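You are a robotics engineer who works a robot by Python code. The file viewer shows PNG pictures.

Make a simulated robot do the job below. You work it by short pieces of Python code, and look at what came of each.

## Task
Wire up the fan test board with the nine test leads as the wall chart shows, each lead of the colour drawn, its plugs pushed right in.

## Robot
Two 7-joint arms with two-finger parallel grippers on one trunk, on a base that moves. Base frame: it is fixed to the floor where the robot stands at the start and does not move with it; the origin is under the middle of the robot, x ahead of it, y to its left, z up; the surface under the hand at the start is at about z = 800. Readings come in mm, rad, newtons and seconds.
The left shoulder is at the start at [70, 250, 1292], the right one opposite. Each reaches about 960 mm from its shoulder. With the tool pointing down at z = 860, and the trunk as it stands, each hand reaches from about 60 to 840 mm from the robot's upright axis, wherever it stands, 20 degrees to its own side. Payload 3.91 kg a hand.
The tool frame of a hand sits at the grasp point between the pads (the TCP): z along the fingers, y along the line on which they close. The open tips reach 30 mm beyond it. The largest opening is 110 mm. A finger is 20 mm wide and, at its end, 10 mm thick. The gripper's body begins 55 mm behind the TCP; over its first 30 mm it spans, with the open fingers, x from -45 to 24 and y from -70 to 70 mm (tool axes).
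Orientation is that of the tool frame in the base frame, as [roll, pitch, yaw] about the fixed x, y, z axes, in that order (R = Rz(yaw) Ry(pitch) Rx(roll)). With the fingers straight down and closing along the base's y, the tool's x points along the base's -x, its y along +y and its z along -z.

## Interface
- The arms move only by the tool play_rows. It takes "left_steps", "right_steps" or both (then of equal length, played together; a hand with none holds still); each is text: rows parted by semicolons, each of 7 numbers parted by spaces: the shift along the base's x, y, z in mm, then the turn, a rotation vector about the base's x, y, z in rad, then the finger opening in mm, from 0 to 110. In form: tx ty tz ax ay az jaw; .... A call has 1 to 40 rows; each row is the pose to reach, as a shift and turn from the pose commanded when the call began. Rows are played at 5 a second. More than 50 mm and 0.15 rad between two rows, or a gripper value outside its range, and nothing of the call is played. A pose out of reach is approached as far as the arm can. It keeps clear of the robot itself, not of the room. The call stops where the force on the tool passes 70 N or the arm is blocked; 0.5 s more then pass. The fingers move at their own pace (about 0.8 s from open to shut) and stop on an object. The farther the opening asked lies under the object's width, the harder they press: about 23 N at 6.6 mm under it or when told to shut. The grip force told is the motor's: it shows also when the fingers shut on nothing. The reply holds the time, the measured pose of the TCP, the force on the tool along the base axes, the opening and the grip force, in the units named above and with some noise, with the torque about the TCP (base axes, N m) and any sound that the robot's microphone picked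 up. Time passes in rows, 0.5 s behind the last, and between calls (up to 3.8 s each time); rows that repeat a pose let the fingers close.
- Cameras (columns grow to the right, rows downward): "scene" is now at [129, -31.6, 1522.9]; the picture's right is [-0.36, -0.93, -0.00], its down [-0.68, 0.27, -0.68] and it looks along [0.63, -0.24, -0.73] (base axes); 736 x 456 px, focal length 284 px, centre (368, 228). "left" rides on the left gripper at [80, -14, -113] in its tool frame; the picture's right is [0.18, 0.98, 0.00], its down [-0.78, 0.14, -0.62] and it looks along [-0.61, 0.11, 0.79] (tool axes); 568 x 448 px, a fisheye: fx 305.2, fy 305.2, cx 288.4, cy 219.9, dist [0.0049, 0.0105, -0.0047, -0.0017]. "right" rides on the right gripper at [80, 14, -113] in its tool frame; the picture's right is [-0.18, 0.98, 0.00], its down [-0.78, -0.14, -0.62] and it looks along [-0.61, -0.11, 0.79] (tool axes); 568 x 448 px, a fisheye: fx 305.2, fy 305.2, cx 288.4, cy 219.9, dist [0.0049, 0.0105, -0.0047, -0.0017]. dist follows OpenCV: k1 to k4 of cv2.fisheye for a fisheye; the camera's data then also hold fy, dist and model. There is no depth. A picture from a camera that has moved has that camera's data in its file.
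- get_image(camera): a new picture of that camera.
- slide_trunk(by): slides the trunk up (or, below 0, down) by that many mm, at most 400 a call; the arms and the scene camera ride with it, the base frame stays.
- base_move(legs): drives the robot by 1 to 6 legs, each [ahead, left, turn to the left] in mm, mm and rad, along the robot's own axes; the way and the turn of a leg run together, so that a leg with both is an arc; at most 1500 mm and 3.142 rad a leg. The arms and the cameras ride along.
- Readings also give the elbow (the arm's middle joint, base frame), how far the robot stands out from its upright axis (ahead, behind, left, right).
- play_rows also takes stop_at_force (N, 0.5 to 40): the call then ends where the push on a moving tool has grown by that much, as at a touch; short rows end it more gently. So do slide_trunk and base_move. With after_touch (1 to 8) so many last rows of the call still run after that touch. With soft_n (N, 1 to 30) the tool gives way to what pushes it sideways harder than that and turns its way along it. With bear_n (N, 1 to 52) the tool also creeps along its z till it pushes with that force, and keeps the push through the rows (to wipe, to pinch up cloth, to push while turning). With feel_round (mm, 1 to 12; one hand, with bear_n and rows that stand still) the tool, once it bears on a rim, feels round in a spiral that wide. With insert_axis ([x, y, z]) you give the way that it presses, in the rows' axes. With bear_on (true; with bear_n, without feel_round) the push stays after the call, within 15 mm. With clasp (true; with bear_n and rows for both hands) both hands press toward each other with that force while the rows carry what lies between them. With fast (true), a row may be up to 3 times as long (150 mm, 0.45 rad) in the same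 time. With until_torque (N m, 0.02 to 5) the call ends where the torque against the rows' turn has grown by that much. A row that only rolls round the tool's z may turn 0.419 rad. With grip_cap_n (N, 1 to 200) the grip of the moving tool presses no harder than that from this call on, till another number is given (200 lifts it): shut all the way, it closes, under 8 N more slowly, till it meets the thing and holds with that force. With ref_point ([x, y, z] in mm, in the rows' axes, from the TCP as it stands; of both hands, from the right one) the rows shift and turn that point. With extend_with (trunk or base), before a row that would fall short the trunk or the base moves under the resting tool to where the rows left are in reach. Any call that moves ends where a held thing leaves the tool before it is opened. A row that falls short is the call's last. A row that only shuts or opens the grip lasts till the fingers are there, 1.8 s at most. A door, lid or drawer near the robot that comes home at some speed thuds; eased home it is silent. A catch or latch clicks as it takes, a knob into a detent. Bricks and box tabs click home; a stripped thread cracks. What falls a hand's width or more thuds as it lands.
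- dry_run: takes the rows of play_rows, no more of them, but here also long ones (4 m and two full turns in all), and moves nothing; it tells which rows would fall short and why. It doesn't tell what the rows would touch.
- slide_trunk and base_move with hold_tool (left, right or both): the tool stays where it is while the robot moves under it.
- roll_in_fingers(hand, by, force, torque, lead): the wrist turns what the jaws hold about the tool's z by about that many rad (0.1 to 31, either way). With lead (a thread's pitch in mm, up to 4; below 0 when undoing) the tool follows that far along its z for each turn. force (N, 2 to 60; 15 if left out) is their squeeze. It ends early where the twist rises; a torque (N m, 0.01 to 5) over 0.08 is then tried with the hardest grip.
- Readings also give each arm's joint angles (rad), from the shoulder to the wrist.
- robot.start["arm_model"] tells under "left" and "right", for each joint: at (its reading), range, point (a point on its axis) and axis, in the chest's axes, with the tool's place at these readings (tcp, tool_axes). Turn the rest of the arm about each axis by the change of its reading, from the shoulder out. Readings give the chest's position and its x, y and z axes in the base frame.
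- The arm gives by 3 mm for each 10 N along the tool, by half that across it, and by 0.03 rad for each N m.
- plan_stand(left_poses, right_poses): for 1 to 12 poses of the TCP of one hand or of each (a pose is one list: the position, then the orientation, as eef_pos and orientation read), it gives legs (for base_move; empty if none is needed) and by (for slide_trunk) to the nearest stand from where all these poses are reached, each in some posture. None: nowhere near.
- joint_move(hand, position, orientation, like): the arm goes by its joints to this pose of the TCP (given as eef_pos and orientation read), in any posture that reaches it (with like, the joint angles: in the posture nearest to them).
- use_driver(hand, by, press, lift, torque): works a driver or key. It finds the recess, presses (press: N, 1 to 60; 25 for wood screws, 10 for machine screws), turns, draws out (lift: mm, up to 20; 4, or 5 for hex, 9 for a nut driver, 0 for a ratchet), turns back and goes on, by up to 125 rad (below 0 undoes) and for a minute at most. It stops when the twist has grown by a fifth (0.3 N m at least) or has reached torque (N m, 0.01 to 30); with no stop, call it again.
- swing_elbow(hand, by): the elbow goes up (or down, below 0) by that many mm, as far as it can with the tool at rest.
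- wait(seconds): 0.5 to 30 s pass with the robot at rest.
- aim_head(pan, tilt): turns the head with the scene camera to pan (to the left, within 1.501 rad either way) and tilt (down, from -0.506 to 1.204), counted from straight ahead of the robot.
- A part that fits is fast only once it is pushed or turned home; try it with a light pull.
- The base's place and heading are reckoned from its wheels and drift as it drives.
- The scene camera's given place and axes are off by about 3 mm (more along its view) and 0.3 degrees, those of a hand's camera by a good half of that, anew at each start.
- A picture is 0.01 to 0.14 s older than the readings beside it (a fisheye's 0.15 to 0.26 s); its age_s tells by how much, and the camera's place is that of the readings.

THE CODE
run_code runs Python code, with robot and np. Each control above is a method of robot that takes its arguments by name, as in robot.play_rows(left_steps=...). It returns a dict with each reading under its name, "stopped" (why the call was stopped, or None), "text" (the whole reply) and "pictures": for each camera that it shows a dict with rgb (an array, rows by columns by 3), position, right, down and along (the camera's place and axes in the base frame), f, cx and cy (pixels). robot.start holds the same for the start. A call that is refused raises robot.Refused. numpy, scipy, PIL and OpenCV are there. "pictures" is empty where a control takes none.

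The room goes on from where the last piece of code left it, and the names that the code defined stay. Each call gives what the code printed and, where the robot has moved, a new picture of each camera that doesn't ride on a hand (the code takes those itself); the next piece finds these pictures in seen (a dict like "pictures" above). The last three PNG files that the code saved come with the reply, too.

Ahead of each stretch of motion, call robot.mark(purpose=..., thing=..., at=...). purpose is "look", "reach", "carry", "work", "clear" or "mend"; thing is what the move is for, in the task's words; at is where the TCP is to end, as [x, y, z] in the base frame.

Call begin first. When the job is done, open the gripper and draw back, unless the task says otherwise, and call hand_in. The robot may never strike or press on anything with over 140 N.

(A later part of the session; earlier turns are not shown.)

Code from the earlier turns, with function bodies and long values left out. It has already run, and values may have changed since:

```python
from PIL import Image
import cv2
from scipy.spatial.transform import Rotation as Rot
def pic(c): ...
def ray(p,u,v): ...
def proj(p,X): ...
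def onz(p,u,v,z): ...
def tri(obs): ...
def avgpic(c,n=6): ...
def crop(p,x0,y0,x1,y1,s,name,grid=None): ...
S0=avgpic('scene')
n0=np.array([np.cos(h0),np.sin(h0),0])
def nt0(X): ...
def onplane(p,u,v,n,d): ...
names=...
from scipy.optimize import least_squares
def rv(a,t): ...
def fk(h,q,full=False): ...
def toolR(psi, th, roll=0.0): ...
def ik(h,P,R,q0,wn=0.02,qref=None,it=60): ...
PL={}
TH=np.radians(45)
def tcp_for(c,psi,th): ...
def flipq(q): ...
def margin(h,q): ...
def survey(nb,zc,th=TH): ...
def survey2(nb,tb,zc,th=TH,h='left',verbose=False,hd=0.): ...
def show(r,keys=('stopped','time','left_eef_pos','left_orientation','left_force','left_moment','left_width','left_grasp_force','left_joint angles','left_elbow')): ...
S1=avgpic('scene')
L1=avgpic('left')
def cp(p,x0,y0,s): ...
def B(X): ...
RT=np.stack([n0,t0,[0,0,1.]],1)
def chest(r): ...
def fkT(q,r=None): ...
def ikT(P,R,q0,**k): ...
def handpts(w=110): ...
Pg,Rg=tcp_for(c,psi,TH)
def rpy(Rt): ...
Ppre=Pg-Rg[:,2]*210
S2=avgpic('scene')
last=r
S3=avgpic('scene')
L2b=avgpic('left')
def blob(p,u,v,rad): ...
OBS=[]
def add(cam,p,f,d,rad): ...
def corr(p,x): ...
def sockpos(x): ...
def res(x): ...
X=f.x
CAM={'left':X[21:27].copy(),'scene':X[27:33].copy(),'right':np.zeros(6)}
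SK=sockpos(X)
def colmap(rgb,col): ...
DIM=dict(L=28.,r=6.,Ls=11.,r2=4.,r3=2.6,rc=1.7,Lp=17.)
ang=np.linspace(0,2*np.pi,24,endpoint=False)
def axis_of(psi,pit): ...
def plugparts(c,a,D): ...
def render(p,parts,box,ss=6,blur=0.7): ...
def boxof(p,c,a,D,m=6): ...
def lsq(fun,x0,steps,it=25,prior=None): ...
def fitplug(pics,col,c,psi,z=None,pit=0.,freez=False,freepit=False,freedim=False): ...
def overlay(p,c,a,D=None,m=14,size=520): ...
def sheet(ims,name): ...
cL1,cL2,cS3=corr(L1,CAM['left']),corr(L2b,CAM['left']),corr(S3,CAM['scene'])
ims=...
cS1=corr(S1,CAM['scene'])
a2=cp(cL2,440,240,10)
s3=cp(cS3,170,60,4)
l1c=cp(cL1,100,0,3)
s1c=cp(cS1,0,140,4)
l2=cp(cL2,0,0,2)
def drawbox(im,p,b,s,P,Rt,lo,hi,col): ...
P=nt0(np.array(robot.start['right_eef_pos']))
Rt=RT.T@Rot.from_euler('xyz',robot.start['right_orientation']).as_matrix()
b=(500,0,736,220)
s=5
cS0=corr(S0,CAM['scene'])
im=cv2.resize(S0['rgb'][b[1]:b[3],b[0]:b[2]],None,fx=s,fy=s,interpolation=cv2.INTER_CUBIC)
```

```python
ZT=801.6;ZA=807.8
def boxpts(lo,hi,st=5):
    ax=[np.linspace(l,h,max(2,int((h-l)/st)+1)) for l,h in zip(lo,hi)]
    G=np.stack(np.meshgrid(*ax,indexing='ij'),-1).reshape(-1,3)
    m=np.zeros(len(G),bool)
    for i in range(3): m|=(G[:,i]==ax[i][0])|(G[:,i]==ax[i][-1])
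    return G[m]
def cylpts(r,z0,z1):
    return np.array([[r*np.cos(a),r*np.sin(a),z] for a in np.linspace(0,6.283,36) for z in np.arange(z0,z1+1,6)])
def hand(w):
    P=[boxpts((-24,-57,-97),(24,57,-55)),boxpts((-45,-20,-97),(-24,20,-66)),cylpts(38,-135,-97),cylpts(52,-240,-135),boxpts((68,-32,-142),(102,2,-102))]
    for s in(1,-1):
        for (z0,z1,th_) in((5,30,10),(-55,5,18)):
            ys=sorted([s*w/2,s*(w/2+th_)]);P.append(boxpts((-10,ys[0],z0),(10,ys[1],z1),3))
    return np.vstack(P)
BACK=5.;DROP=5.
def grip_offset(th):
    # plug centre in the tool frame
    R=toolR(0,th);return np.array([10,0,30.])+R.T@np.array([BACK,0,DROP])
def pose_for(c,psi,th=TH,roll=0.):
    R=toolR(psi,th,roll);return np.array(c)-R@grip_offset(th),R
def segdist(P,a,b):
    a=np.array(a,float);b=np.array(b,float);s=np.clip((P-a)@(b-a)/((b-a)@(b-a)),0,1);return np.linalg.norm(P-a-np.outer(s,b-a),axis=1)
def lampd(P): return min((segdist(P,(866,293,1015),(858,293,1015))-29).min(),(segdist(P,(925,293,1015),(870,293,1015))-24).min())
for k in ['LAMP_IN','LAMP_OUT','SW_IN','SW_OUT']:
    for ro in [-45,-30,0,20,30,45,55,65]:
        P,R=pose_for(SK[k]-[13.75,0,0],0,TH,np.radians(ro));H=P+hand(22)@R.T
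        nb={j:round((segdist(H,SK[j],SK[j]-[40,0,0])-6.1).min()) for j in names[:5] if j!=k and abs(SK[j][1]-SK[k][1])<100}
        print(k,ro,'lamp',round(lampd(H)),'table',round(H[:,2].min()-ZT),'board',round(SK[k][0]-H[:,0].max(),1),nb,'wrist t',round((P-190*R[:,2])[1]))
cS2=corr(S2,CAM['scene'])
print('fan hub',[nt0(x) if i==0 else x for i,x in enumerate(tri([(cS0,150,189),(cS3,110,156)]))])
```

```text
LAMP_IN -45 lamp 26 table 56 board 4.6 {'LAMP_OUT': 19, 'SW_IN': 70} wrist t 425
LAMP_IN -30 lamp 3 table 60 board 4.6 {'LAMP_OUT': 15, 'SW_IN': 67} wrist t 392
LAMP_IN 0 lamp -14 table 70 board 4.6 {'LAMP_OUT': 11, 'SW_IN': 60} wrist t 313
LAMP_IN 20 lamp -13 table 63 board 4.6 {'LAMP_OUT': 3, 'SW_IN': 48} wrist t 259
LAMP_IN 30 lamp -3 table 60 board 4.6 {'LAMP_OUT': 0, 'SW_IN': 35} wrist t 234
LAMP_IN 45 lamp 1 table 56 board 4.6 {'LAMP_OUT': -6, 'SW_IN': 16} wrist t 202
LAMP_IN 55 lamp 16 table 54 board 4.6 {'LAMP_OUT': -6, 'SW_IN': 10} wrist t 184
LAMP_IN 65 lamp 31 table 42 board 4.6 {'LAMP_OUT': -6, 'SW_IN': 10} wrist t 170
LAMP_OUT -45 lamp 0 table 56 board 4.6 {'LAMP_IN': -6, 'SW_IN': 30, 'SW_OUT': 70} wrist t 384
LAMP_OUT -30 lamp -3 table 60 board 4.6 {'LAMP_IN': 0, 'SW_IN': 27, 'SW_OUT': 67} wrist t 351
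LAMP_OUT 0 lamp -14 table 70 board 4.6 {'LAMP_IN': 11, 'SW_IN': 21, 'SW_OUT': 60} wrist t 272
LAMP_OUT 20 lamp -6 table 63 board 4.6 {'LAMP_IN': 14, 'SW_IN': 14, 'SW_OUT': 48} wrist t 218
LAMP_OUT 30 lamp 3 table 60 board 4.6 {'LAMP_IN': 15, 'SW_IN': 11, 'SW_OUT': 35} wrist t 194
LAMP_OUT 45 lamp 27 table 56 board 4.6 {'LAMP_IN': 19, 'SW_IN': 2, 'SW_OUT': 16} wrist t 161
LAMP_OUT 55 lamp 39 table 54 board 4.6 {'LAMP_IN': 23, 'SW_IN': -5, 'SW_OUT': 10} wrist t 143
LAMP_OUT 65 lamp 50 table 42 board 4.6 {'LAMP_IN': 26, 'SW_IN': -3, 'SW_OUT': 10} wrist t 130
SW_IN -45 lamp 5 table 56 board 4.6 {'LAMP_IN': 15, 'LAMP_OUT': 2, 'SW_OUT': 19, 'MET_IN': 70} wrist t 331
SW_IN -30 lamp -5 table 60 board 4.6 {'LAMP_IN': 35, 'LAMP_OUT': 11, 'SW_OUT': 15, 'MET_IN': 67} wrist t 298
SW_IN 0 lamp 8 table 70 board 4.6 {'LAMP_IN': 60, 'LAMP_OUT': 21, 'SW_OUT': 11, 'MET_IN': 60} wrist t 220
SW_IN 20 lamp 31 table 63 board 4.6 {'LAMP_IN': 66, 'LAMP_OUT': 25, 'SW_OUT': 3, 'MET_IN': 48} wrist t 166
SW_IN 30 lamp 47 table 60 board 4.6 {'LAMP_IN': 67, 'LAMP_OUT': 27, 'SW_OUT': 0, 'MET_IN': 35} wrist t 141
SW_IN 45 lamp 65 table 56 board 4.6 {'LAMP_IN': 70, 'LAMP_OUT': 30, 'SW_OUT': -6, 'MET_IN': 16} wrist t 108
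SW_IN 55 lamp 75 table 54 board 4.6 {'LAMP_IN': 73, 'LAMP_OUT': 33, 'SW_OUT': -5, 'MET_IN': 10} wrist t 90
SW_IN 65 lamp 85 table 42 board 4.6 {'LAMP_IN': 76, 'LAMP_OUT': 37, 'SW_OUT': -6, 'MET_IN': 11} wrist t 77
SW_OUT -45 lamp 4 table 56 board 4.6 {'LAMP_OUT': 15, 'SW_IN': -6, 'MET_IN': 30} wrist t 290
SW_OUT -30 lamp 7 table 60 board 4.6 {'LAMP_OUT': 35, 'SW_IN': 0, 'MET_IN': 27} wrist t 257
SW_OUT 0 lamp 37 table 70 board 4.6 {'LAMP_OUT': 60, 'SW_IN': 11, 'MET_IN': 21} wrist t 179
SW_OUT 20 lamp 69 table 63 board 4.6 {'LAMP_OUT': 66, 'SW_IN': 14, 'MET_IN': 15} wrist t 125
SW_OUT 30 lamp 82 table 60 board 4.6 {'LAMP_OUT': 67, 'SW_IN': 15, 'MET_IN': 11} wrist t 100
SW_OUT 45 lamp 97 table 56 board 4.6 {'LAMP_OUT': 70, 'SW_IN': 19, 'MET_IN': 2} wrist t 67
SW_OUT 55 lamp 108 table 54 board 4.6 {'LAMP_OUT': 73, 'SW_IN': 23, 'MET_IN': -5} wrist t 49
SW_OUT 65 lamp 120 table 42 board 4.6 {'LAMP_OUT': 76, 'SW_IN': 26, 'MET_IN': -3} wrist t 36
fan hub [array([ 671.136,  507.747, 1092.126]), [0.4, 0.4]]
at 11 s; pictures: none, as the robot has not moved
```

```python
from scipy.interpolate import PchipInterpolator
# state: plug-centre point n,t,z, heading, lean, roll, jaw
def st2pose(s): return pose_for(s[:3],s[3],s[4],s[5])
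def meas(r=None):
    r=r or last
    return nt0(np.array(r['left_eef_pos'])),RT.T@Rot.from_euler('xyz',r['left_orientation']).as_matrix()
CMD=(Ppre.copy(),Rg.copy())
STATE=np.r_[Ppre+Rg@grip_offset(TH),PL['R2a'][1],TH,0,110.]
def S(c,psi=0.,jaw=30.,roll=0.,th=None): return np.r_[c,psi,TH if th is None else th,roll,jaw]
def back(s,d):
    s=s.copy();s[:3]-=st2pose(s)[1][:,2]*d;return s
def path(ws,v=34.,w=0.12,start=None,ease=(1,1)):
    W=np.array([STATE if start is None else start]+list(ws));vs=v if np.ndim(v) else [v]*(len(W)-1)
    dt=[]
    for a,b,vv in zip(W[:-1],W[1:],vs):
        (Pa,Ra),(Pb,Rb)=st2pose(a),st2pose(b)
        dt.append(max(np.linalg.norm(Pb-Pa)/vv,np.linalg.norm(b[3:6]-a[3:6])/w,0.3))
    T=np.r_[0,np.cumsum(dt)];f=PchipInterpolator(T,W)
    for k in np.arange(1,3,0.05):
        ta=2.;N=int(np.ceil(T[-1]*k+ta*(ease[0]+ease[1])/2));u=np.linspace(0,N,N*20+1)
        sp=np.minimum(1,np.minimum(u/ta+1e-3 if ease[0] else 1,(N-u)/ta+1e-3 if ease[1] else 1))*np.ones_like(u);cs=np.cumsum(sp);cs=(cs-cs[0])/(cs[-1]-cs[0])*T[-1]
        out=f(cs[::20]);ps=[st2pose(s) for s in out]
        if max(np.linalg.norm(b[0]-a[0]) for a,b in zip(ps,ps[1:]))<46 and max(Rot.from_matrix(b[1]@a[1].T).magnitude() for a,b in zip(ps,ps[1:]))<0.143: break
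    return list(out[1:])
def rows_of(states):
    o=[]
    for s in states:
        P,R=st2pose(s);d=RT@(P-CMD[0]);w=RT@Rot.from_matrix(R@CMD[1].T).as_rotvec()
        o.append('%.2f %.2f %.2f %.5f %.5f %.5f %.1f'%(*d,*w,np.clip(s[6],0,110)))
    return '; '.join(o)
def mstate(r=None,like=None):
    like=STATE if like is None else like
    P,R=meas(r);c=P+R@grip_offset(like[4]);M=R@toolR(0,like[4]).T
    e=Rot.from_matrix(rv([0,0,1],-like[3])@M).as_euler('xyz')
    return np.r_[c,like[3]+e[2],e[1],e[0]]   # c, heading, pitch (nose down +), roll
def brief(r):
    m=mstate(r);F=RT.T@np.array(r['left_force'])
    print('t',r['time'],'stop',r['stopped'],'| c',m[:3].round(2),'hd/pit/roll',np.degrees(m[3:]).round(2),'| F',F.round(1),'M',(RT.T@np.array(r['left_moment'])).round(2),'w',r['left_width'],'g',r['left_grasp_force'])
    print('   q',r['left_joint angles'],'elbow',nt0(np.array(r['left_elbow'])).round(),'chest z',r['chest position'][2])
    for l in r['text'].split('\n'):
        if not any(l.startswith(s) for s in ('time','left_eef','left_ori','left_force:','left_mom','left_wid','left_gra','left_joi','left_elb','right_','trunk travel','robot x','stands out','chest','head pan')): print('  >>',l)
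def play(states,**k):
    global CMD,STATE,last
    assert len(states)<=40,len(states)
    r=robot.play_rows(left_steps=rows_of(states),**k);last=r
    if r['stopped'] or k.get('bear_n'):
        P,R=meas(r);CMD=(P,R);m=mstate(r,states[-1]);STATE=np.r_[m[:4],states[-1][4],m[5],states[-1][6]]
    else:
        CMD=st2pose(states[-1]);STATE=np.array(states[-1])
    brief(r);return r
def dry(states):
    r=robot.dry_run(left_steps=rows_of(states));print(len(states),'rows:',r['text']);return r
def mark(p,thing,s): robot.mark(purpose=p,thing=thing,at=B(st2pose(s)[0]).round().tolist())
x,cost=fitplug([cL1,cL2],'R',PL['R2b'][0],0.,z=ZA);print(x,cost)
g=S([x[0],x[1],ZA],x[2]);pre=back(g,55)
pp=path([pre]);r=dry(pp);print(r.keys())
# finger tip against the model
im=cv2.resize(L2b['rgb'][120:260,110:470],None,fx=4,fy=4,interpolation=cv2.INTER_CUBIC);P,Rt=meas()
for p,col in((L2b,(255,0,0)),(cL2,(0,255,255))):
    drawbox(im,p,np.array([110,120]),4,P,Rt,(-10,-65,0),(10,-55,30),col);drawbox(im,p,np.array([110,120]),4,P,Rt,(-10,55,0),(10,65,30),col)
Image.fromarray(im).save('a.png')
```

```text
[831.428 -74.887   0.015 807.8     0.     27.5     6.1    12.   ] 0.012068085254651254
7 rows: every row is in reach
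dict_keys(['stopped', 'text', 'every row is in reach', 'pictures'])
at 11 s; pictures: scene, a.png
```

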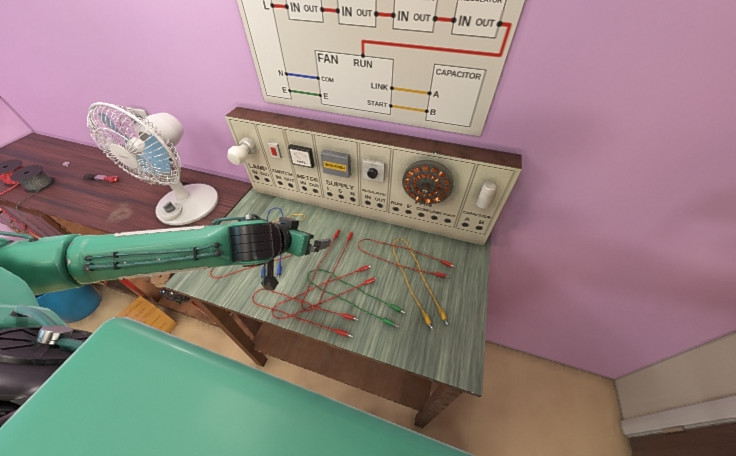

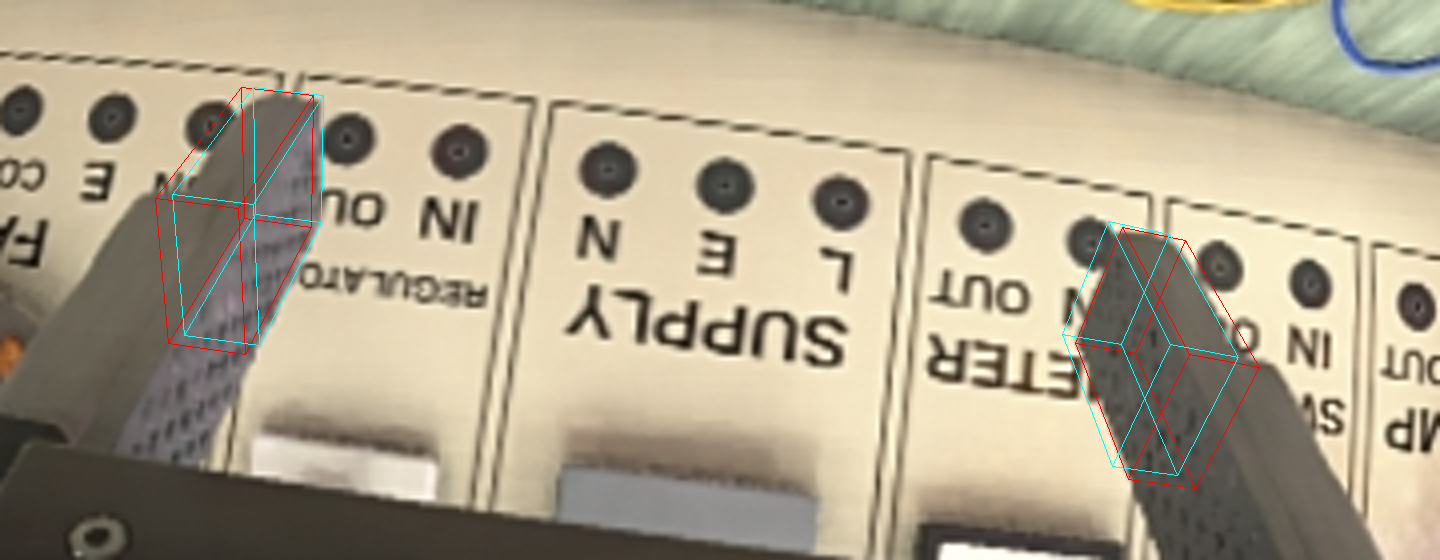

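```python
mark('reach','red lead for REGULATOR OUT to FAN RUN, first plug',g)
r=play(pp)
L4=avgpic('left');crop(L4,130,20,450,260,4,'a.png')
x4,cost=fitplug([corr(L4,CAM['left'])],'R',g[:3],g[3],z=ZA);print(x4,cost)
x5,cost=fitplug([cL1,corr(L4,CAM['left'])],'R',g[:3],g[3],z=ZA,freez=True,freepit=True,freedim=True);print(x5,cost)
```

```text
t 12.3 stop None | c [793.18 -74.34 847.77] hd/pit/roll [0.7  0.14 0.11] | F [0.1 0.3 0.2] M [-0.03 -0.   -0.01] w 29.8 g 0.2
   q [0.567, 0.85, -1.061, 1.857, 0.195, -1.018, 1.143] elbow [ 393.  195. 1065.] chest z 1292.4
  >> left joints allow a turn about the tool's z of: [5.236, -3.142]
[827.245 -76.681   0.02  807.8     0.     27.5     6.1    12.   ] 0.013363602515862352
[829.631 -76.474   0.031 807.262  -0.07   31.034   5.943  17.23 ] 0.012772536332597848
at 12 s; pictures: scene, a.png
```

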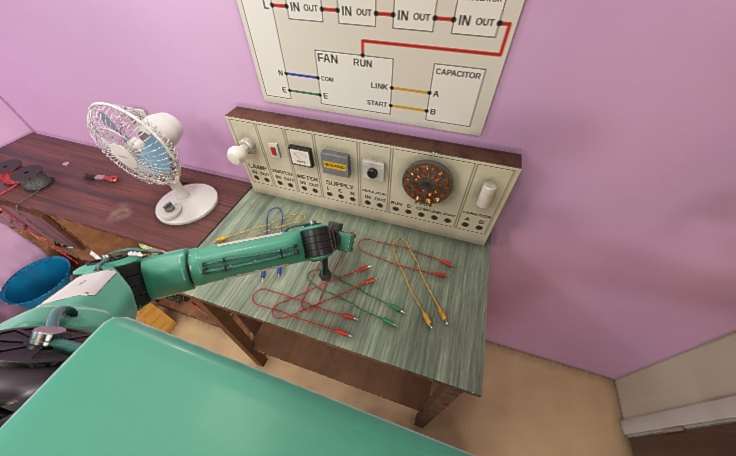

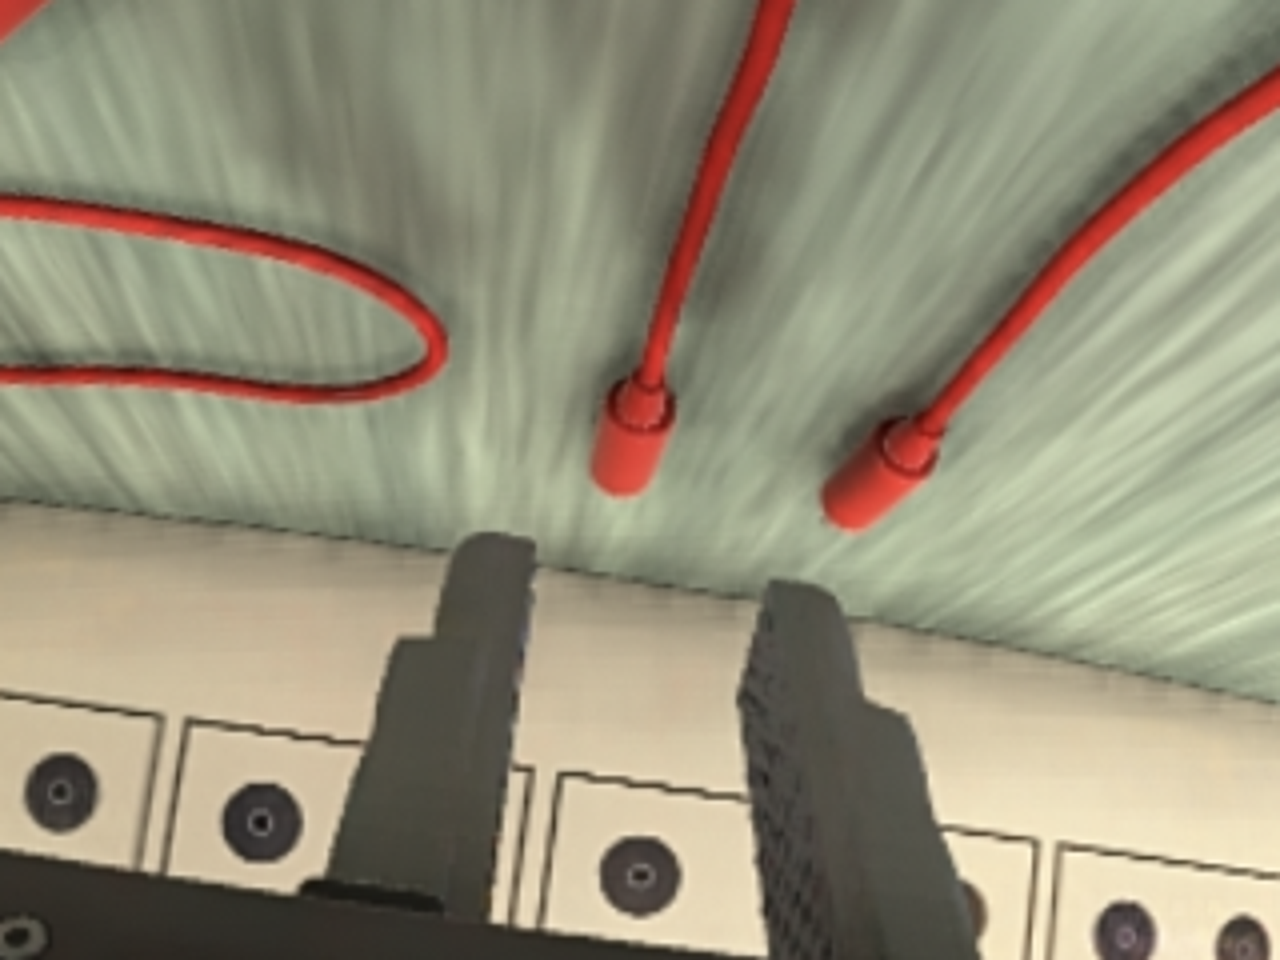

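```python
def autosock(cam,p,skip=(),tol=0.12,quiet=False,maxd=4):
    q=corr(p,CAM[cam]);got=[]
    for k in names:
        if k in skip: continue
        uv=proj(q,B(SK[k]));ring=proj(q,(SK[k]+RS*np.stack([0*ang,np.cos(ang),np.sin(ang)],1))@RT.T)
        rad=np.sqrt(cv2.contourArea(ring.astype(np.float32))/np.pi)*1.006
        if (B(SK[k])-q['position'])@q['along']<20: continue
        b=blob(p,uv[0],uv[1],rad)
        if b is None: continue
        off=ring.mean(0)-uv
        if abs(b[2]/rad-1)<tol and np.hypot(b[0]-uv[0],b[1]-uv[1])<maxd:
            got.append((cam,p,k,b[0]-off[0],b[1]-off[1]))
            if not quiet: print(k,'d',(np.array(b[:2])-off-uv).round(2),'r',round(b[2]/rad,3))
    return got
RS=9.5
got=autosock('left',L4)
```

```text
LAMP_IN d [ 0.17 -0.48] r 1.051
LAMP_OUT d [ 0.15 -0.51] r 1.054
SW_IN d [ 0.04 -0.74] r 1.049
SW_OUT d [-0.08 -0.73] r 1.057
MET_IN d [-0.27 -0.9 ] r 1.06
MET_OUT d [-0.42 -0.84] r 1.059
N d [-1.3  -1.13] r 1.061
REG_OUT d [-2.06 -1.44] r 1.056
RUN d [-2.21 -1.48] r 1.05
FE d [-2.08 -1.54] r 1.056
COM d [-2.04 -1.56] r 1.049
LINK d [-1.92 -1.5 ] r 1.053
START d [-1.88 -1.42] r 1.051
at 12 s; pictures: none, as the robot has not moved
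```

```python
RS=10.0
OBS+=got
FING=[]
def toolcam():
    return dict(position=np.array([80,-14,-113.]))
def addfing(p,r,pts):
    P=np.array(r['left_eef_pos']);R=Rot.from_euler('xyz',r['left_orientation']).as_matrix()
    for X3,(u,v) in pts: FING.append((p,P+R@np.array(X3,float),u,v))
l4=cp(L4,130,20,4)
addfing(L4,last,[((10,-15,30),l4(537,540)[1:]),((10,15,30),l4(767,578)[1:]),((-10,15,30),l4(737,695)[1:])])
def bundle(sig=0.15,posesig=(0.3,0.001),useF=True):
    global X,SK,CAM
    pl=[];[pl.append(o[1]) for o in OBS if not any(o[1] is q for q in pl)]
    idx={id(p):i for i,p in enumerate(pl)};camof={id(o[1]):o[0] for o in OBS}
    grp=[[o for o in OBS if o[1] is p] for p in pl]
    def res(x):
        S_=sockpos(x);cam={'left':x[21:27],'scene':x[27:33]};o=[]
        for i,(p,gq) in enumerate(zip(pl,grp)):
            q=corr(p,cam[gq[0][0]]+x[33+6*i:39+6*i])
            o.append(((proj(q,np.array([S_[a[2]] for a in gq])@RT.T)-[a[3:5] for a in gq])/sig).ravel())
        fo=[(proj(corr(p,cam['left']),Xw)-[u,v])/(0.7 if useF else 1e3) for p,Xw,u,v in FING]
        pr=[x[21:24]/2,x[24:27]/0.003,x[27:30]/3,x[30:33]/0.005,(x[33:].reshape(-1,6)/np.repeat(posesig,3)).ravel()]
        return np.concatenate(o+fo+pr)
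    x0=np.r_[X[:33],np.zeros(6*len(pl))]
    f=least_squares(res,x0,x_scale=np.r_[np.ones(21),[1,1,1,.002,.002,.002]*(2+len(pl))]);x=f.x
    print('plane',x[:3],'t',x[[3,11,20]],'\nleft',x[21:24],x[24:27]*1e3,'scene',x[27:30],x[30:33]*1e3,'cost',f.cost.round(1),len(f.fun))
    i=0
    for j,gq in enumerate(grp):
        rr=f.fun[i:i+2*len(gq)].reshape(-1,2)*sig;i+=2*len(gq);print(' ',gq[0][0],len(gq),'rms',rr.std(0),'pose',x[33+6*j:36+6*j].round(2),(x[36+6*j:39+6*j]*1e3).round(1))
    print('  fing',f.fun[i:i+2*len(FING)]*(.7 if useF else 1e3))
    return x
xa=bundle(useF=False);xb=bundle()
```

```text
plane [928.911  -2.198 875.265] t [ 308.798  -53.074 -456.471] 
left [-0.851  1.742 -4.008] [ 0.863 -1.024  0.719] scene [1.497 0.113 5.462] [-2.089  3.743  2.814] cost 16.0 202
  left 14 rms [0.026 0.03 ] pose [-0.24 -0.21 -0.3 ] [ 1.3 -1.3 -0.1]
  left 14 rms [0.075 0.068] pose [-0.01  0.08 -0.03] [-0.7  0.3  0.4]
  scene 18 rms [0.035 0.026] pose [0.01 0.03 0.11] [-0.4  0.2  0.2]
  scene 18 rms [0.032 0.027] pose [ 0.01 -0.03 -0.05] [ 0.3 -0.1 -0.1]
  left 13 rms [0.02  0.059] pose [0.23 0.17 0.24] [-0.5  0.9 -0.2]
  fing [ 4.157  0.207  1.503 -0.328  0.816  0.659]
plane [929.522  -2.13  875.048] t [ 310.092  -51.845 -455.171] 
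left [ 0.361  1.598 -3.245] [ 0.221 -1.089  0.766] scene [ 0.514 -0.08   6.275] [-2.054  3.439  2.842] cost 22.4 202
  left 14 rms [0.03 0.03] pose [-0.24 -0.24 -0.37] [ 1.4 -1.3 -0.1]
  left 14 rms [0.075 0.068] pose [-0.03  0.12 -0.04] [-0.9  0.3  0.4]
  scene 18 rms [0.039 0.027] pose [ 0.03 -0.01  0.13] [-0.   0.5  0.2]
  scene 18 rms [0.037 0.027] pose [-0.02  0.01 -0.07] [-0.  -0.4 -0.1]
  left 13 rms [0.02 0.06] pose [0.21 0.16 0.27] [-0.5  0.8 -0.3]
  fing [ 1.791 -0.003 -0.549 -0.549 -1.155  0.591]
at 12 s; pictures: none, as the robot has not moved
```

```python
X=xb[:33].copy();SK=sockpos(X);CAM['left']=X[21:27].copy();CAM['scene']=X[27:33].copy()
cL1,cL2,cL4=[corr(p,CAM['left']) for p in(L1,L2b,L4)]
for k in ['R1a','R1b','R2a','R2b','R3a']:
    c,psi=PL[k];x,cost=fitplug([cL1,cL2],'R',c+[-3,-2,0],psi,z=808,freez=True);print(k,x[:4],round(cost,3))
for c in ([829,-31],[831,-75]):
    x,cost=fitplug([cL1,cL4],'R',c+[807],0,freez=True);print(x[:4],cost)
    x,cost=fitplug([cL4],'R',c+[807],0);print('  L4 only',x[:4],cost)
# foot of the board in the close view
for uv in [(100,507),(400,541),(640,580),(1000,643),(1250,697)]:
    _,u,v=l4(*uv);print(nt0(onplane(cL4,u,v,n0,X[0])))
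```

```text
R1a [761.958  65.109  -0.933 811.054] 0.015
R1b [726.961  37.299  -0.873 811.252] 0.016
R2a [829.861 -31.189  -0.037 805.416] 0.033
R2b [833.77  -75.604   0.016 805.4  ] 0.024
R3a [ 730.057 -157.868   -0.837  807.173] 0.031
[826.996 -32.731  -0.021 806.897] 0.01259639764792869
  L4 only [826.891 -32.72   -0.019 807.   ] 0.012164211813430826
[831.677 -76.484   0.017 806.22 ] 0.013120748014674421
  L4 only [830.263 -76.586   0.018 807.   ] 0.012438386698695876
[ 929.522 -203.535  800.54 ]
[ 929.522 -123.136  799.825]
[929.522 -61.479 800.659]
[929.522  37.636 800.226]
[929.522 121.71  800.6  ]
at 12 s; pictures: none, as the robot has not moved
```

```python
ZT=800.3;ZA=806.4
def err():
    return mstate()[:3]-STATE[:3]
def grasp(c,psi,jaw=None,dz=-0.3):
    g=S(np.r_[c[:2],ZA+dz]-err(),psi,STATE[6] if jaw is None else jaw)
    mid=back(g,14);mid[2]+=2
    pp=path([mid,g],v=[20,9]);cl=g.copy();cl[6]=0
    return play(pp+[cl])
print(err())
r=grasp([831.3,-76.5],0.017)
L5=avgpic('left');crop(L5,220,100,370,240,7,'a.png');M5=last
```

```text
[0.641 1.13  1.079]
t 14.2 stop None | c [830.16 -77.48 804.95] hd/pit/roll [1.14 0.19 0.02] | F [-1.3 -0.9 -0.1] M [ 0.02 -0.02 -0.01] w 11.3 g 22.5
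   q [0.581, 0.75, -1.066, 1.662, 0.176, -0.923, 1.112] elbow [ 408.  167. 1045.] chest z 1292.4
  >> left joints allow a turn about the tool's z of: [5.236, -3.142]
at 14 s; pictures: scene, a.png
```

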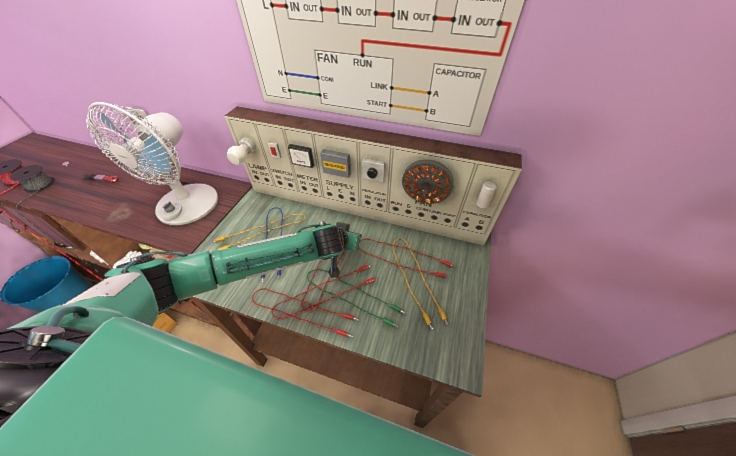

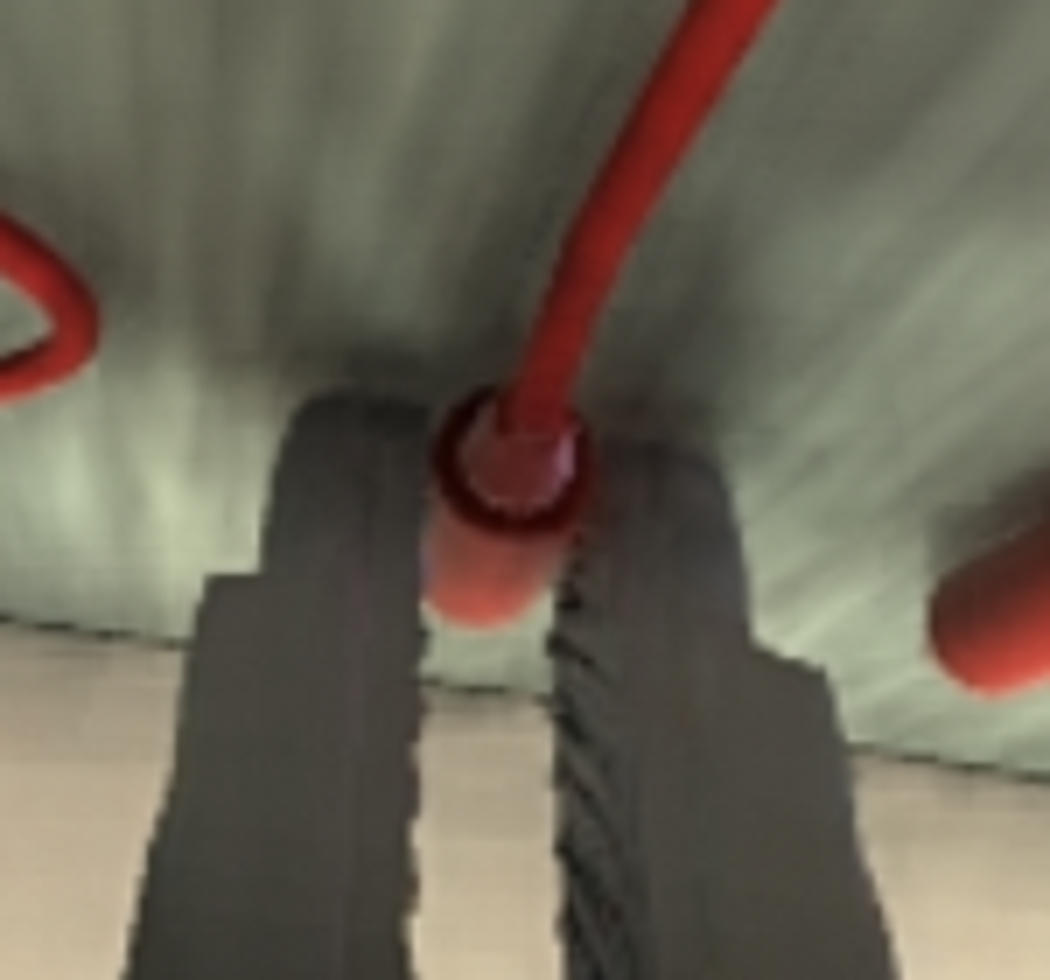

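```python
rr=robot.get_image(camera='left');print(rr['text'],rr['taken'])
L6=avgpic('left')
for p in (L5,L6): print(nt0(p['position']),RT.T@p['along'],p['age_s'])
print(np.abs(L5['rgb'].astype(int)-L6['rgb']).mean())
g5=autosock('left',L5,quiet=True);g6=autosock('left',L6)
crop(L6,0,0,568,300,3,'a.png')
```

```text
taken 
[676.036 -94.564 852.1  ] [ 0.983  0.128 -0.131] 0.186
[676.036 -94.564 852.1  ] [ 0.983  0.128 -0.131] 0.186
6.781394093729041
LAMP_IN d [ 0.11 -0.06] r 0.996
LAMP_OUT d [ 0.11 -0.14] r 0.991
SW_IN d [ 0.38 -0.14] r 0.986
SW_OUT d [ 0.5  -0.02] r 0.988
FE d [1.43 0.24] r 1.0
COM d [1.23 0.19] r 1.007
LINK d [1.05 0.17] r 1.005
at 14 s; pictures: a.png
```

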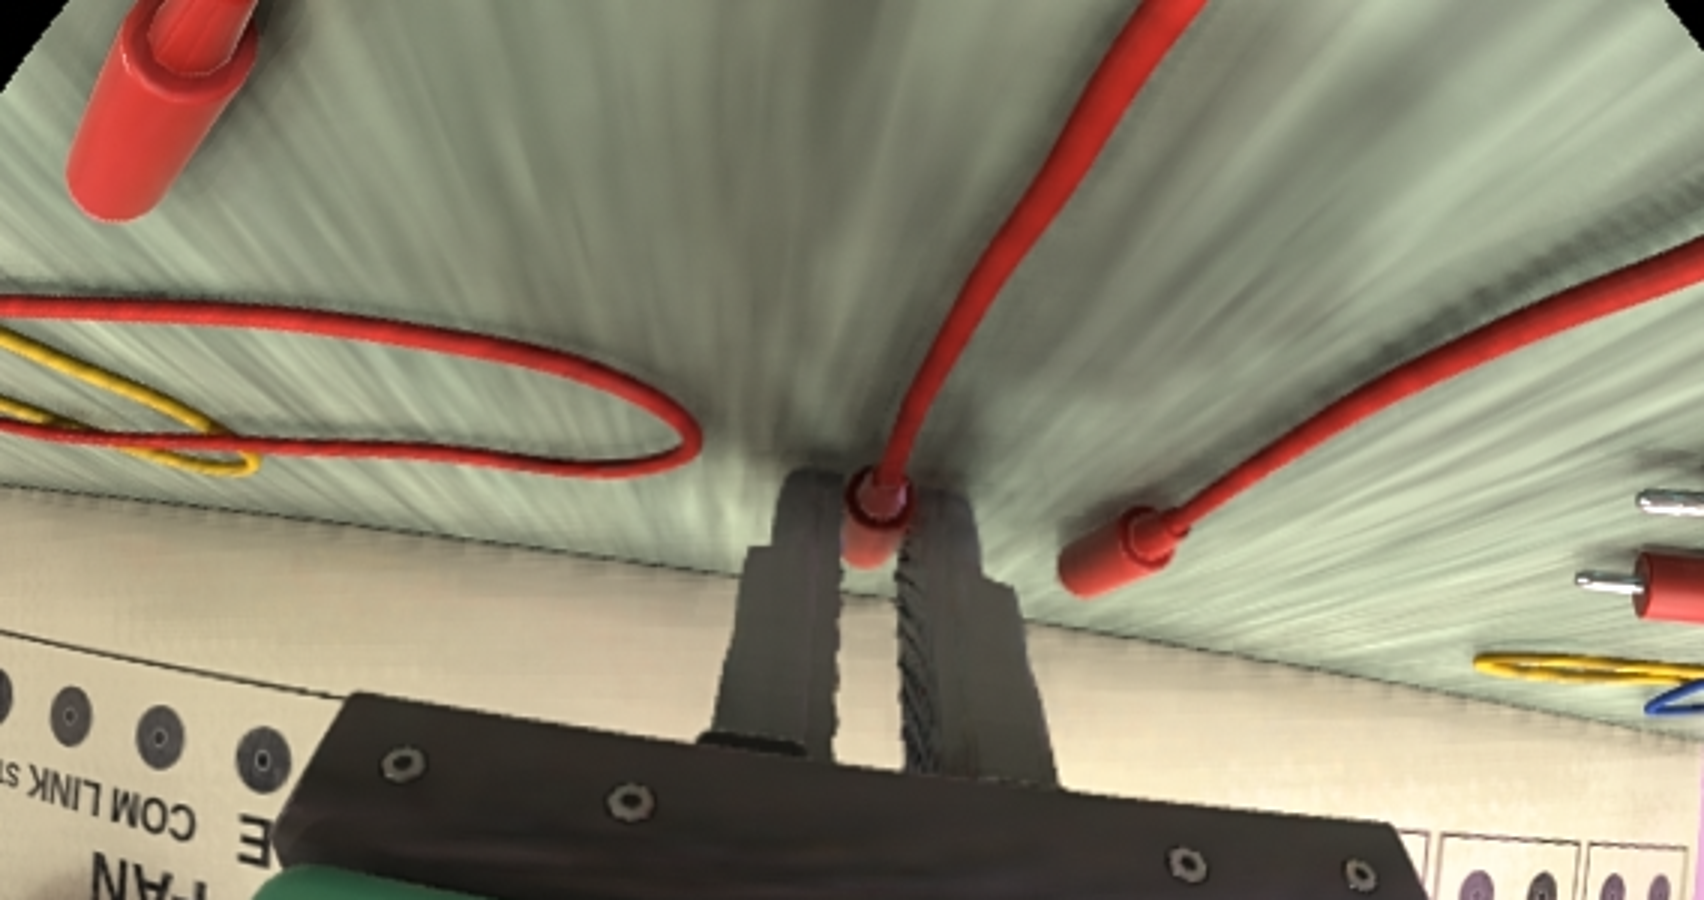

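```python
OBS+=g6
PSIG={id(L4):(3,.003),id(L1):(1,.002),id(S1):(1,.002)}
def bundle(sig=0.12,useF=True,apply=True):
    global X,SK,CAM
    pl=[];[pl.append(o[1]) for o in OBS if not any(o[1] is q for q in pl)]
    grp=[[o for o in OBS if o[1] is p] for p in pl];ps=np.array([np.repeat(PSIG.get(id(p),(0.2,0.0007)),3) for p in pl])
    def res(x):
        S_=sockpos(x);cam={'left':x[21:27],'scene':x[27:33]};o=[]
        for i,(p,gq) in enumerate(zip(pl,grp)):
            q=corr(p,cam[gq[0][0]]+x[33+6*i:39+6*i])
            o.append(((proj(q,np.array([S_[a[2]] for a in gq])@RT.T)-[a[3:5] for a in gq])/sig).ravel())
        fo=[(proj(corr(p,cam['left']),Xw)-[u,v])/(0.8 if useF else 1e3) for p,Xw,u,v in FING]
        pr=[x[21:24]/[1.5,1.5,3],x[24:27]/0.003,x[27:30]/[3,3,5],x[30:33]/0.005,(x[33:].reshape(-1,6)/ps).ravel()]
        return np.concatenate(o+fo+pr)
    f=least_squares(res,np.r_[X[:33],np.zeros(6*len(pl))],x_scale=np.r_[np.ones(21),[1,1,1,.002,.002,.002]*(2+len(pl))]);x=f.x
    print('plane',x[:3],'t',x[[3,11,20]],'\nleft',x[21:24],x[24:27]*1e3,'scene',x[27:30],x[30:33]*1e3,'cost',f.cost.round(1),len(f.fun))
    i=0
    for j,gq in enumerate(grp):
        rr=f.fun[i:i+2*len(gq)].reshape(-1,2)*sig;i+=2*len(gq);print(' ',gq[0][0],len(gq),'rms',rr.std(0),'pose',x[33+6*j:36+6*j].round(2),(x[36+6*j:39+6*j]*1e3).round(1))
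    print('  fing',f.fun[i:i+2*len(FING)]*(.8 if useF else 1e3))
    if apply: X=x[:33].copy();SK=sockpos(X);CAM['left']=X[21:27].copy();CAM['scene']=X[27:33].copy()
    return x
xa=bundle(useF=False,apply=False);xb=bundle()
cL1,cL2,cL6=[corr(p,CAM['left']) for p in(L1,L2b,L6)]
l6=cp(cL6,0,0,3)
for uv in [(100,492),(500,540),(700,569),(1100,630),(1400,680)]:
    _,u,v=l6(*uv);print(nt0(onplane(cL6,u,v,n0,X[0])))
for c in ([829,-31],[731,-158]):
    x,cost=fitplug([cL2,cL6,cL1],'R',c+[807],0 if c[0]>800 else -.83,freez=True);print(x[:4],cost)
x,cost=fitplug([cL1,cL2],'R',[831,-75,807],0,freez=True);print('held, before',x[:4],cost)
x,cost=fitplug([cL6],'R',[830,-77.5,ZA],0.02);print('held',x[:4],cost)
sheet([overlay(cL6,x[[0,1,3]],axis_of(x[2],0),size=700),overlay(cL6,mstate()[:3],axis_of(mstate()[3],0),size=700)],'a.png')
```

```text
plane [929.326  -2.592 875.098] t [ 311.267  -51.381 -455.216] 
left [-0.39   1.51  -4.588] [ 0.962 -0.047  0.687] scene [1.737 0.379 5.378] [-1.605  2.234  2.082] cost 15.9 222
  left 14 rms [0.034 0.03 ] pose [ 0.08 -0.05 -0.1 ] [ 0.4 -0.2 -0. ]
  left 14 rms [0.076 0.067] pose [-0.    0.53  0.54] [-1.4  0.5 -0.3]
  scene 18 rms [0.026 0.026] pose [0.01 0.   0.02] [-0.1  0.1  0. ]
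  scene 18 rms [0.027 0.028] pose [ 0.03 -0.08 -0.35] [ 0.3 -0.2 -0. ]
  left 13 rms [0.031 0.061] pose [1.04 0.6  0.96] [-0.3  1.3 -0.3]
  left 7 rms [0.067 0.044] pose [-0.09  0.05  0.05] [-0.2  0.1  0.1]
  fing [ 3.072  0.895  0.257  0.306 -0.357  1.173]
plane [930.555  -2.524 875.055] t [ 311.966  -50.65  -454.302] 
left [ 0.207  1.674 -3.203] [ 0.777 -0.08   0.726] scene [1.189 0.124 6.685] [-0.815  2.363  2.065] cost 20.9 222
  left 14 rms [0.035 0.03 ] pose [ 0.09 -0.07 -0.11] [ 0.5 -0.2  0. ]
  left 14 rms [0.076 0.067] pose [-0.04  0.8   0.38] [-2.1  0.6 -0.3]
  scene 18 rms [0.028 0.026] pose [ 0.02 -0.    0.03] [-0.   0.2  0. ]
  scene 18 rms [0.028 0.028] pose [-0.3   0.04 -0.4 ] [-0.1 -0.9  0.2]
  left 13 rms [0.031 0.061] pose [1.01 0.59 0.97] [-0.3  1.3 -0.3]
  left 7 rms [0.068 0.044] pose [-0.11  0.06  0.05] [-0.2  0.   0. ]
  fing [ 1.777  0.006 -0.562 -0.524 -1.188  0.626]
[ 930.555 -325.205  799.939]
[ 930.555 -171.775  799.868]
[ 930.555 -111.766  800.275]
[930.555   9.343 800.057]
[930.555 130.13  799.292]
[827.094 -30.654  -0.008 806.973] 0.039247629713678824
[ 729.823 -157.152   -0.84   806.612] 0.012694636063424065
held, before [833.162 -75.376   0.016 805.662] 0.022959980334936556
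held [830.086 -75.274   0.068 806.4  ] 0.10300011640281205
at 14 s; pictures: a.png
```

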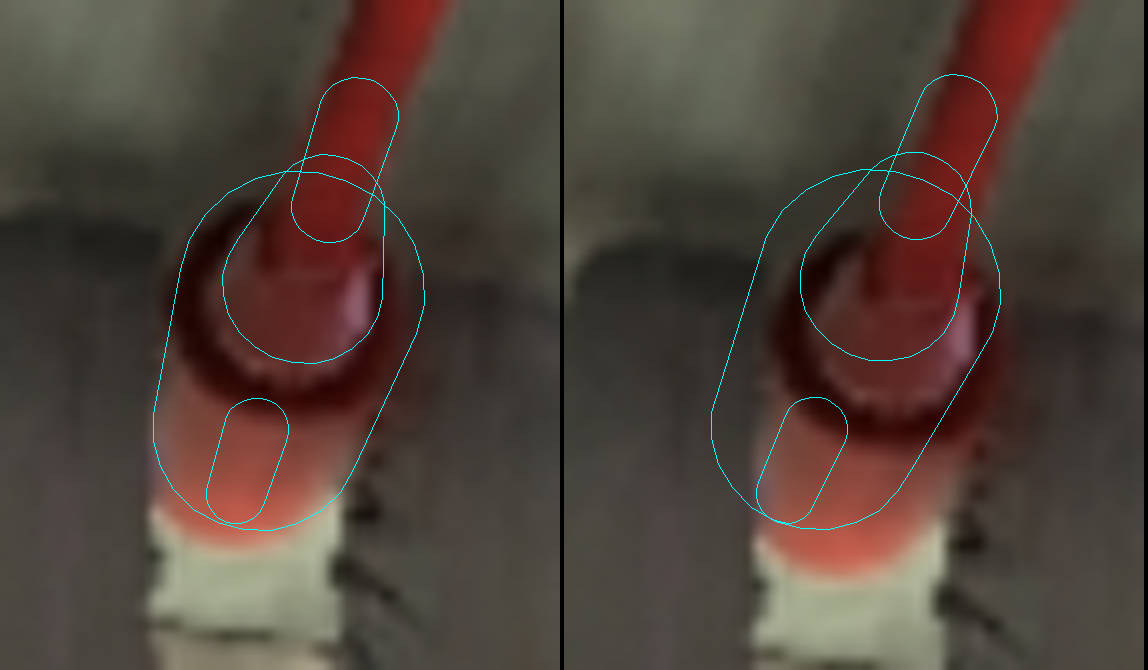

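```python
def path(ws,v=34.,w=0.12,start=None,soft=True):
    W=np.array([STATE if start is None else start]+list(ws));vs=v if np.ndim(v) else [v]*(len(W)-1)
    dt=[]
    for a,b,vv in zip(W[:-1],W[1:],vs):
        (Pa,Ra),(Pb,Rb)=st2pose(a),st2pose(b)
        dt.append(max(np.linalg.norm(Pb-Pa)/vv,np.linalg.norm(b[3:6]-a[3:6])/w,0.3))
    T=np.r_[0,np.cumsum(dt)];f=PchipInterpolator(T,W)
    for k in np.arange(1,3,0.04):
        N=int(np.ceil(T[-1]*k+(2.9 if soft else 1.7)));u=np.linspace(0,N,N*20+1)
        sp=np.minimum(1,np.minimum(u/1.6,((N-u)/3.2)**2 if soft else (N-u)/1.8))+1e-4;cs=np.cumsum(sp);cs=(cs-cs[0])/(cs[-1]-cs[0])*T[-1]
        out=f(cs[::20]);ps=[st2pose(s) for s in out]
        if max(np.linalg.norm(b[0]-a[0]) for a,b in zip(ps,ps[1:]))<46 and max(Rot.from_matrix(b[1]@a[1].T).magnitude() for a,b in zip(ps,ps[1:]))<0.143: break
    return list(out[1:])
PSB=float(np.arctan(-X[1]/400));print('board heading',np.degrees(PSB))
def front(k,gap,off=(0,0,0),roll=0.):
    # hand state with the pin's tip 'gap' before socket k; off: plug centre in the unrolled hand's frame
    a=axis_of(PSB,0);return S(SK[k]-a*(gap+16+13.75)-rv([0,0,1],PSB)@rv([1,0,0],roll)@np.array(off,float),PSB,0,roll)
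tgt=front('RUN',10,(3,0.7,1.5))
up=STATE.copy();up[2]+=35;up[0]+=3
mid=tgt.copy();mid[0]-=22;mid[1]+=22;mid[2]+=2
pp=path([up,mid,tgt],v=[22,32,18])
mark('carry','red lead plug to FAN RUN',tgt)
r=play(pp)
L7=avgpic('left');crop(L7,130,60,450,260,4,'a.png');crop(L7,250,130,330,210,12,'b.png')
print(STATE[:3]);g7=autosock('left',L7)
```

```text
board heading 0.3615736198010398
t 16.8 stop None | c [ 887.62 -198.68  873.25] hd/pit/roll [0.57 0.19 0.15] | F [-0.3 -0.3  0.5] M [ 0.02 -0.02 -0.02] w 11.3 g 22.7
   q [0.764, 0.497, -1.091, 1.574, 0.22, -1.136, 1.058] elbow [ 491.   80. 1040.] chest z 1293.5
  >> left joints allow a turn about the tool's z of: [5.236, -2.793]
[ 888.616 -197.7    873.555]
MET_OUT d [ 0.92 -0.01] r 0.989
L d [1.02 0.08] r 0.996
SE d [1.03 0.  ] r 1.004
N d [ 1.08 -0.06] r 1.005
REG_IN d [ 1.09 -0.07] r 1.005
REG_OUT d [ 0.84 -0.17] r 1.007
FE d [ 0.27 -0.24] r 1.008
COM d [ 0.   -0.29] r 1.007
LINK d [-0.31 -0.24] r 1.009
START d [-0.56 -0.36] r 1.001
A d [-0.8  -0.36] r 0.999
at 17 s; pictures: scene, a.png, b.png
```

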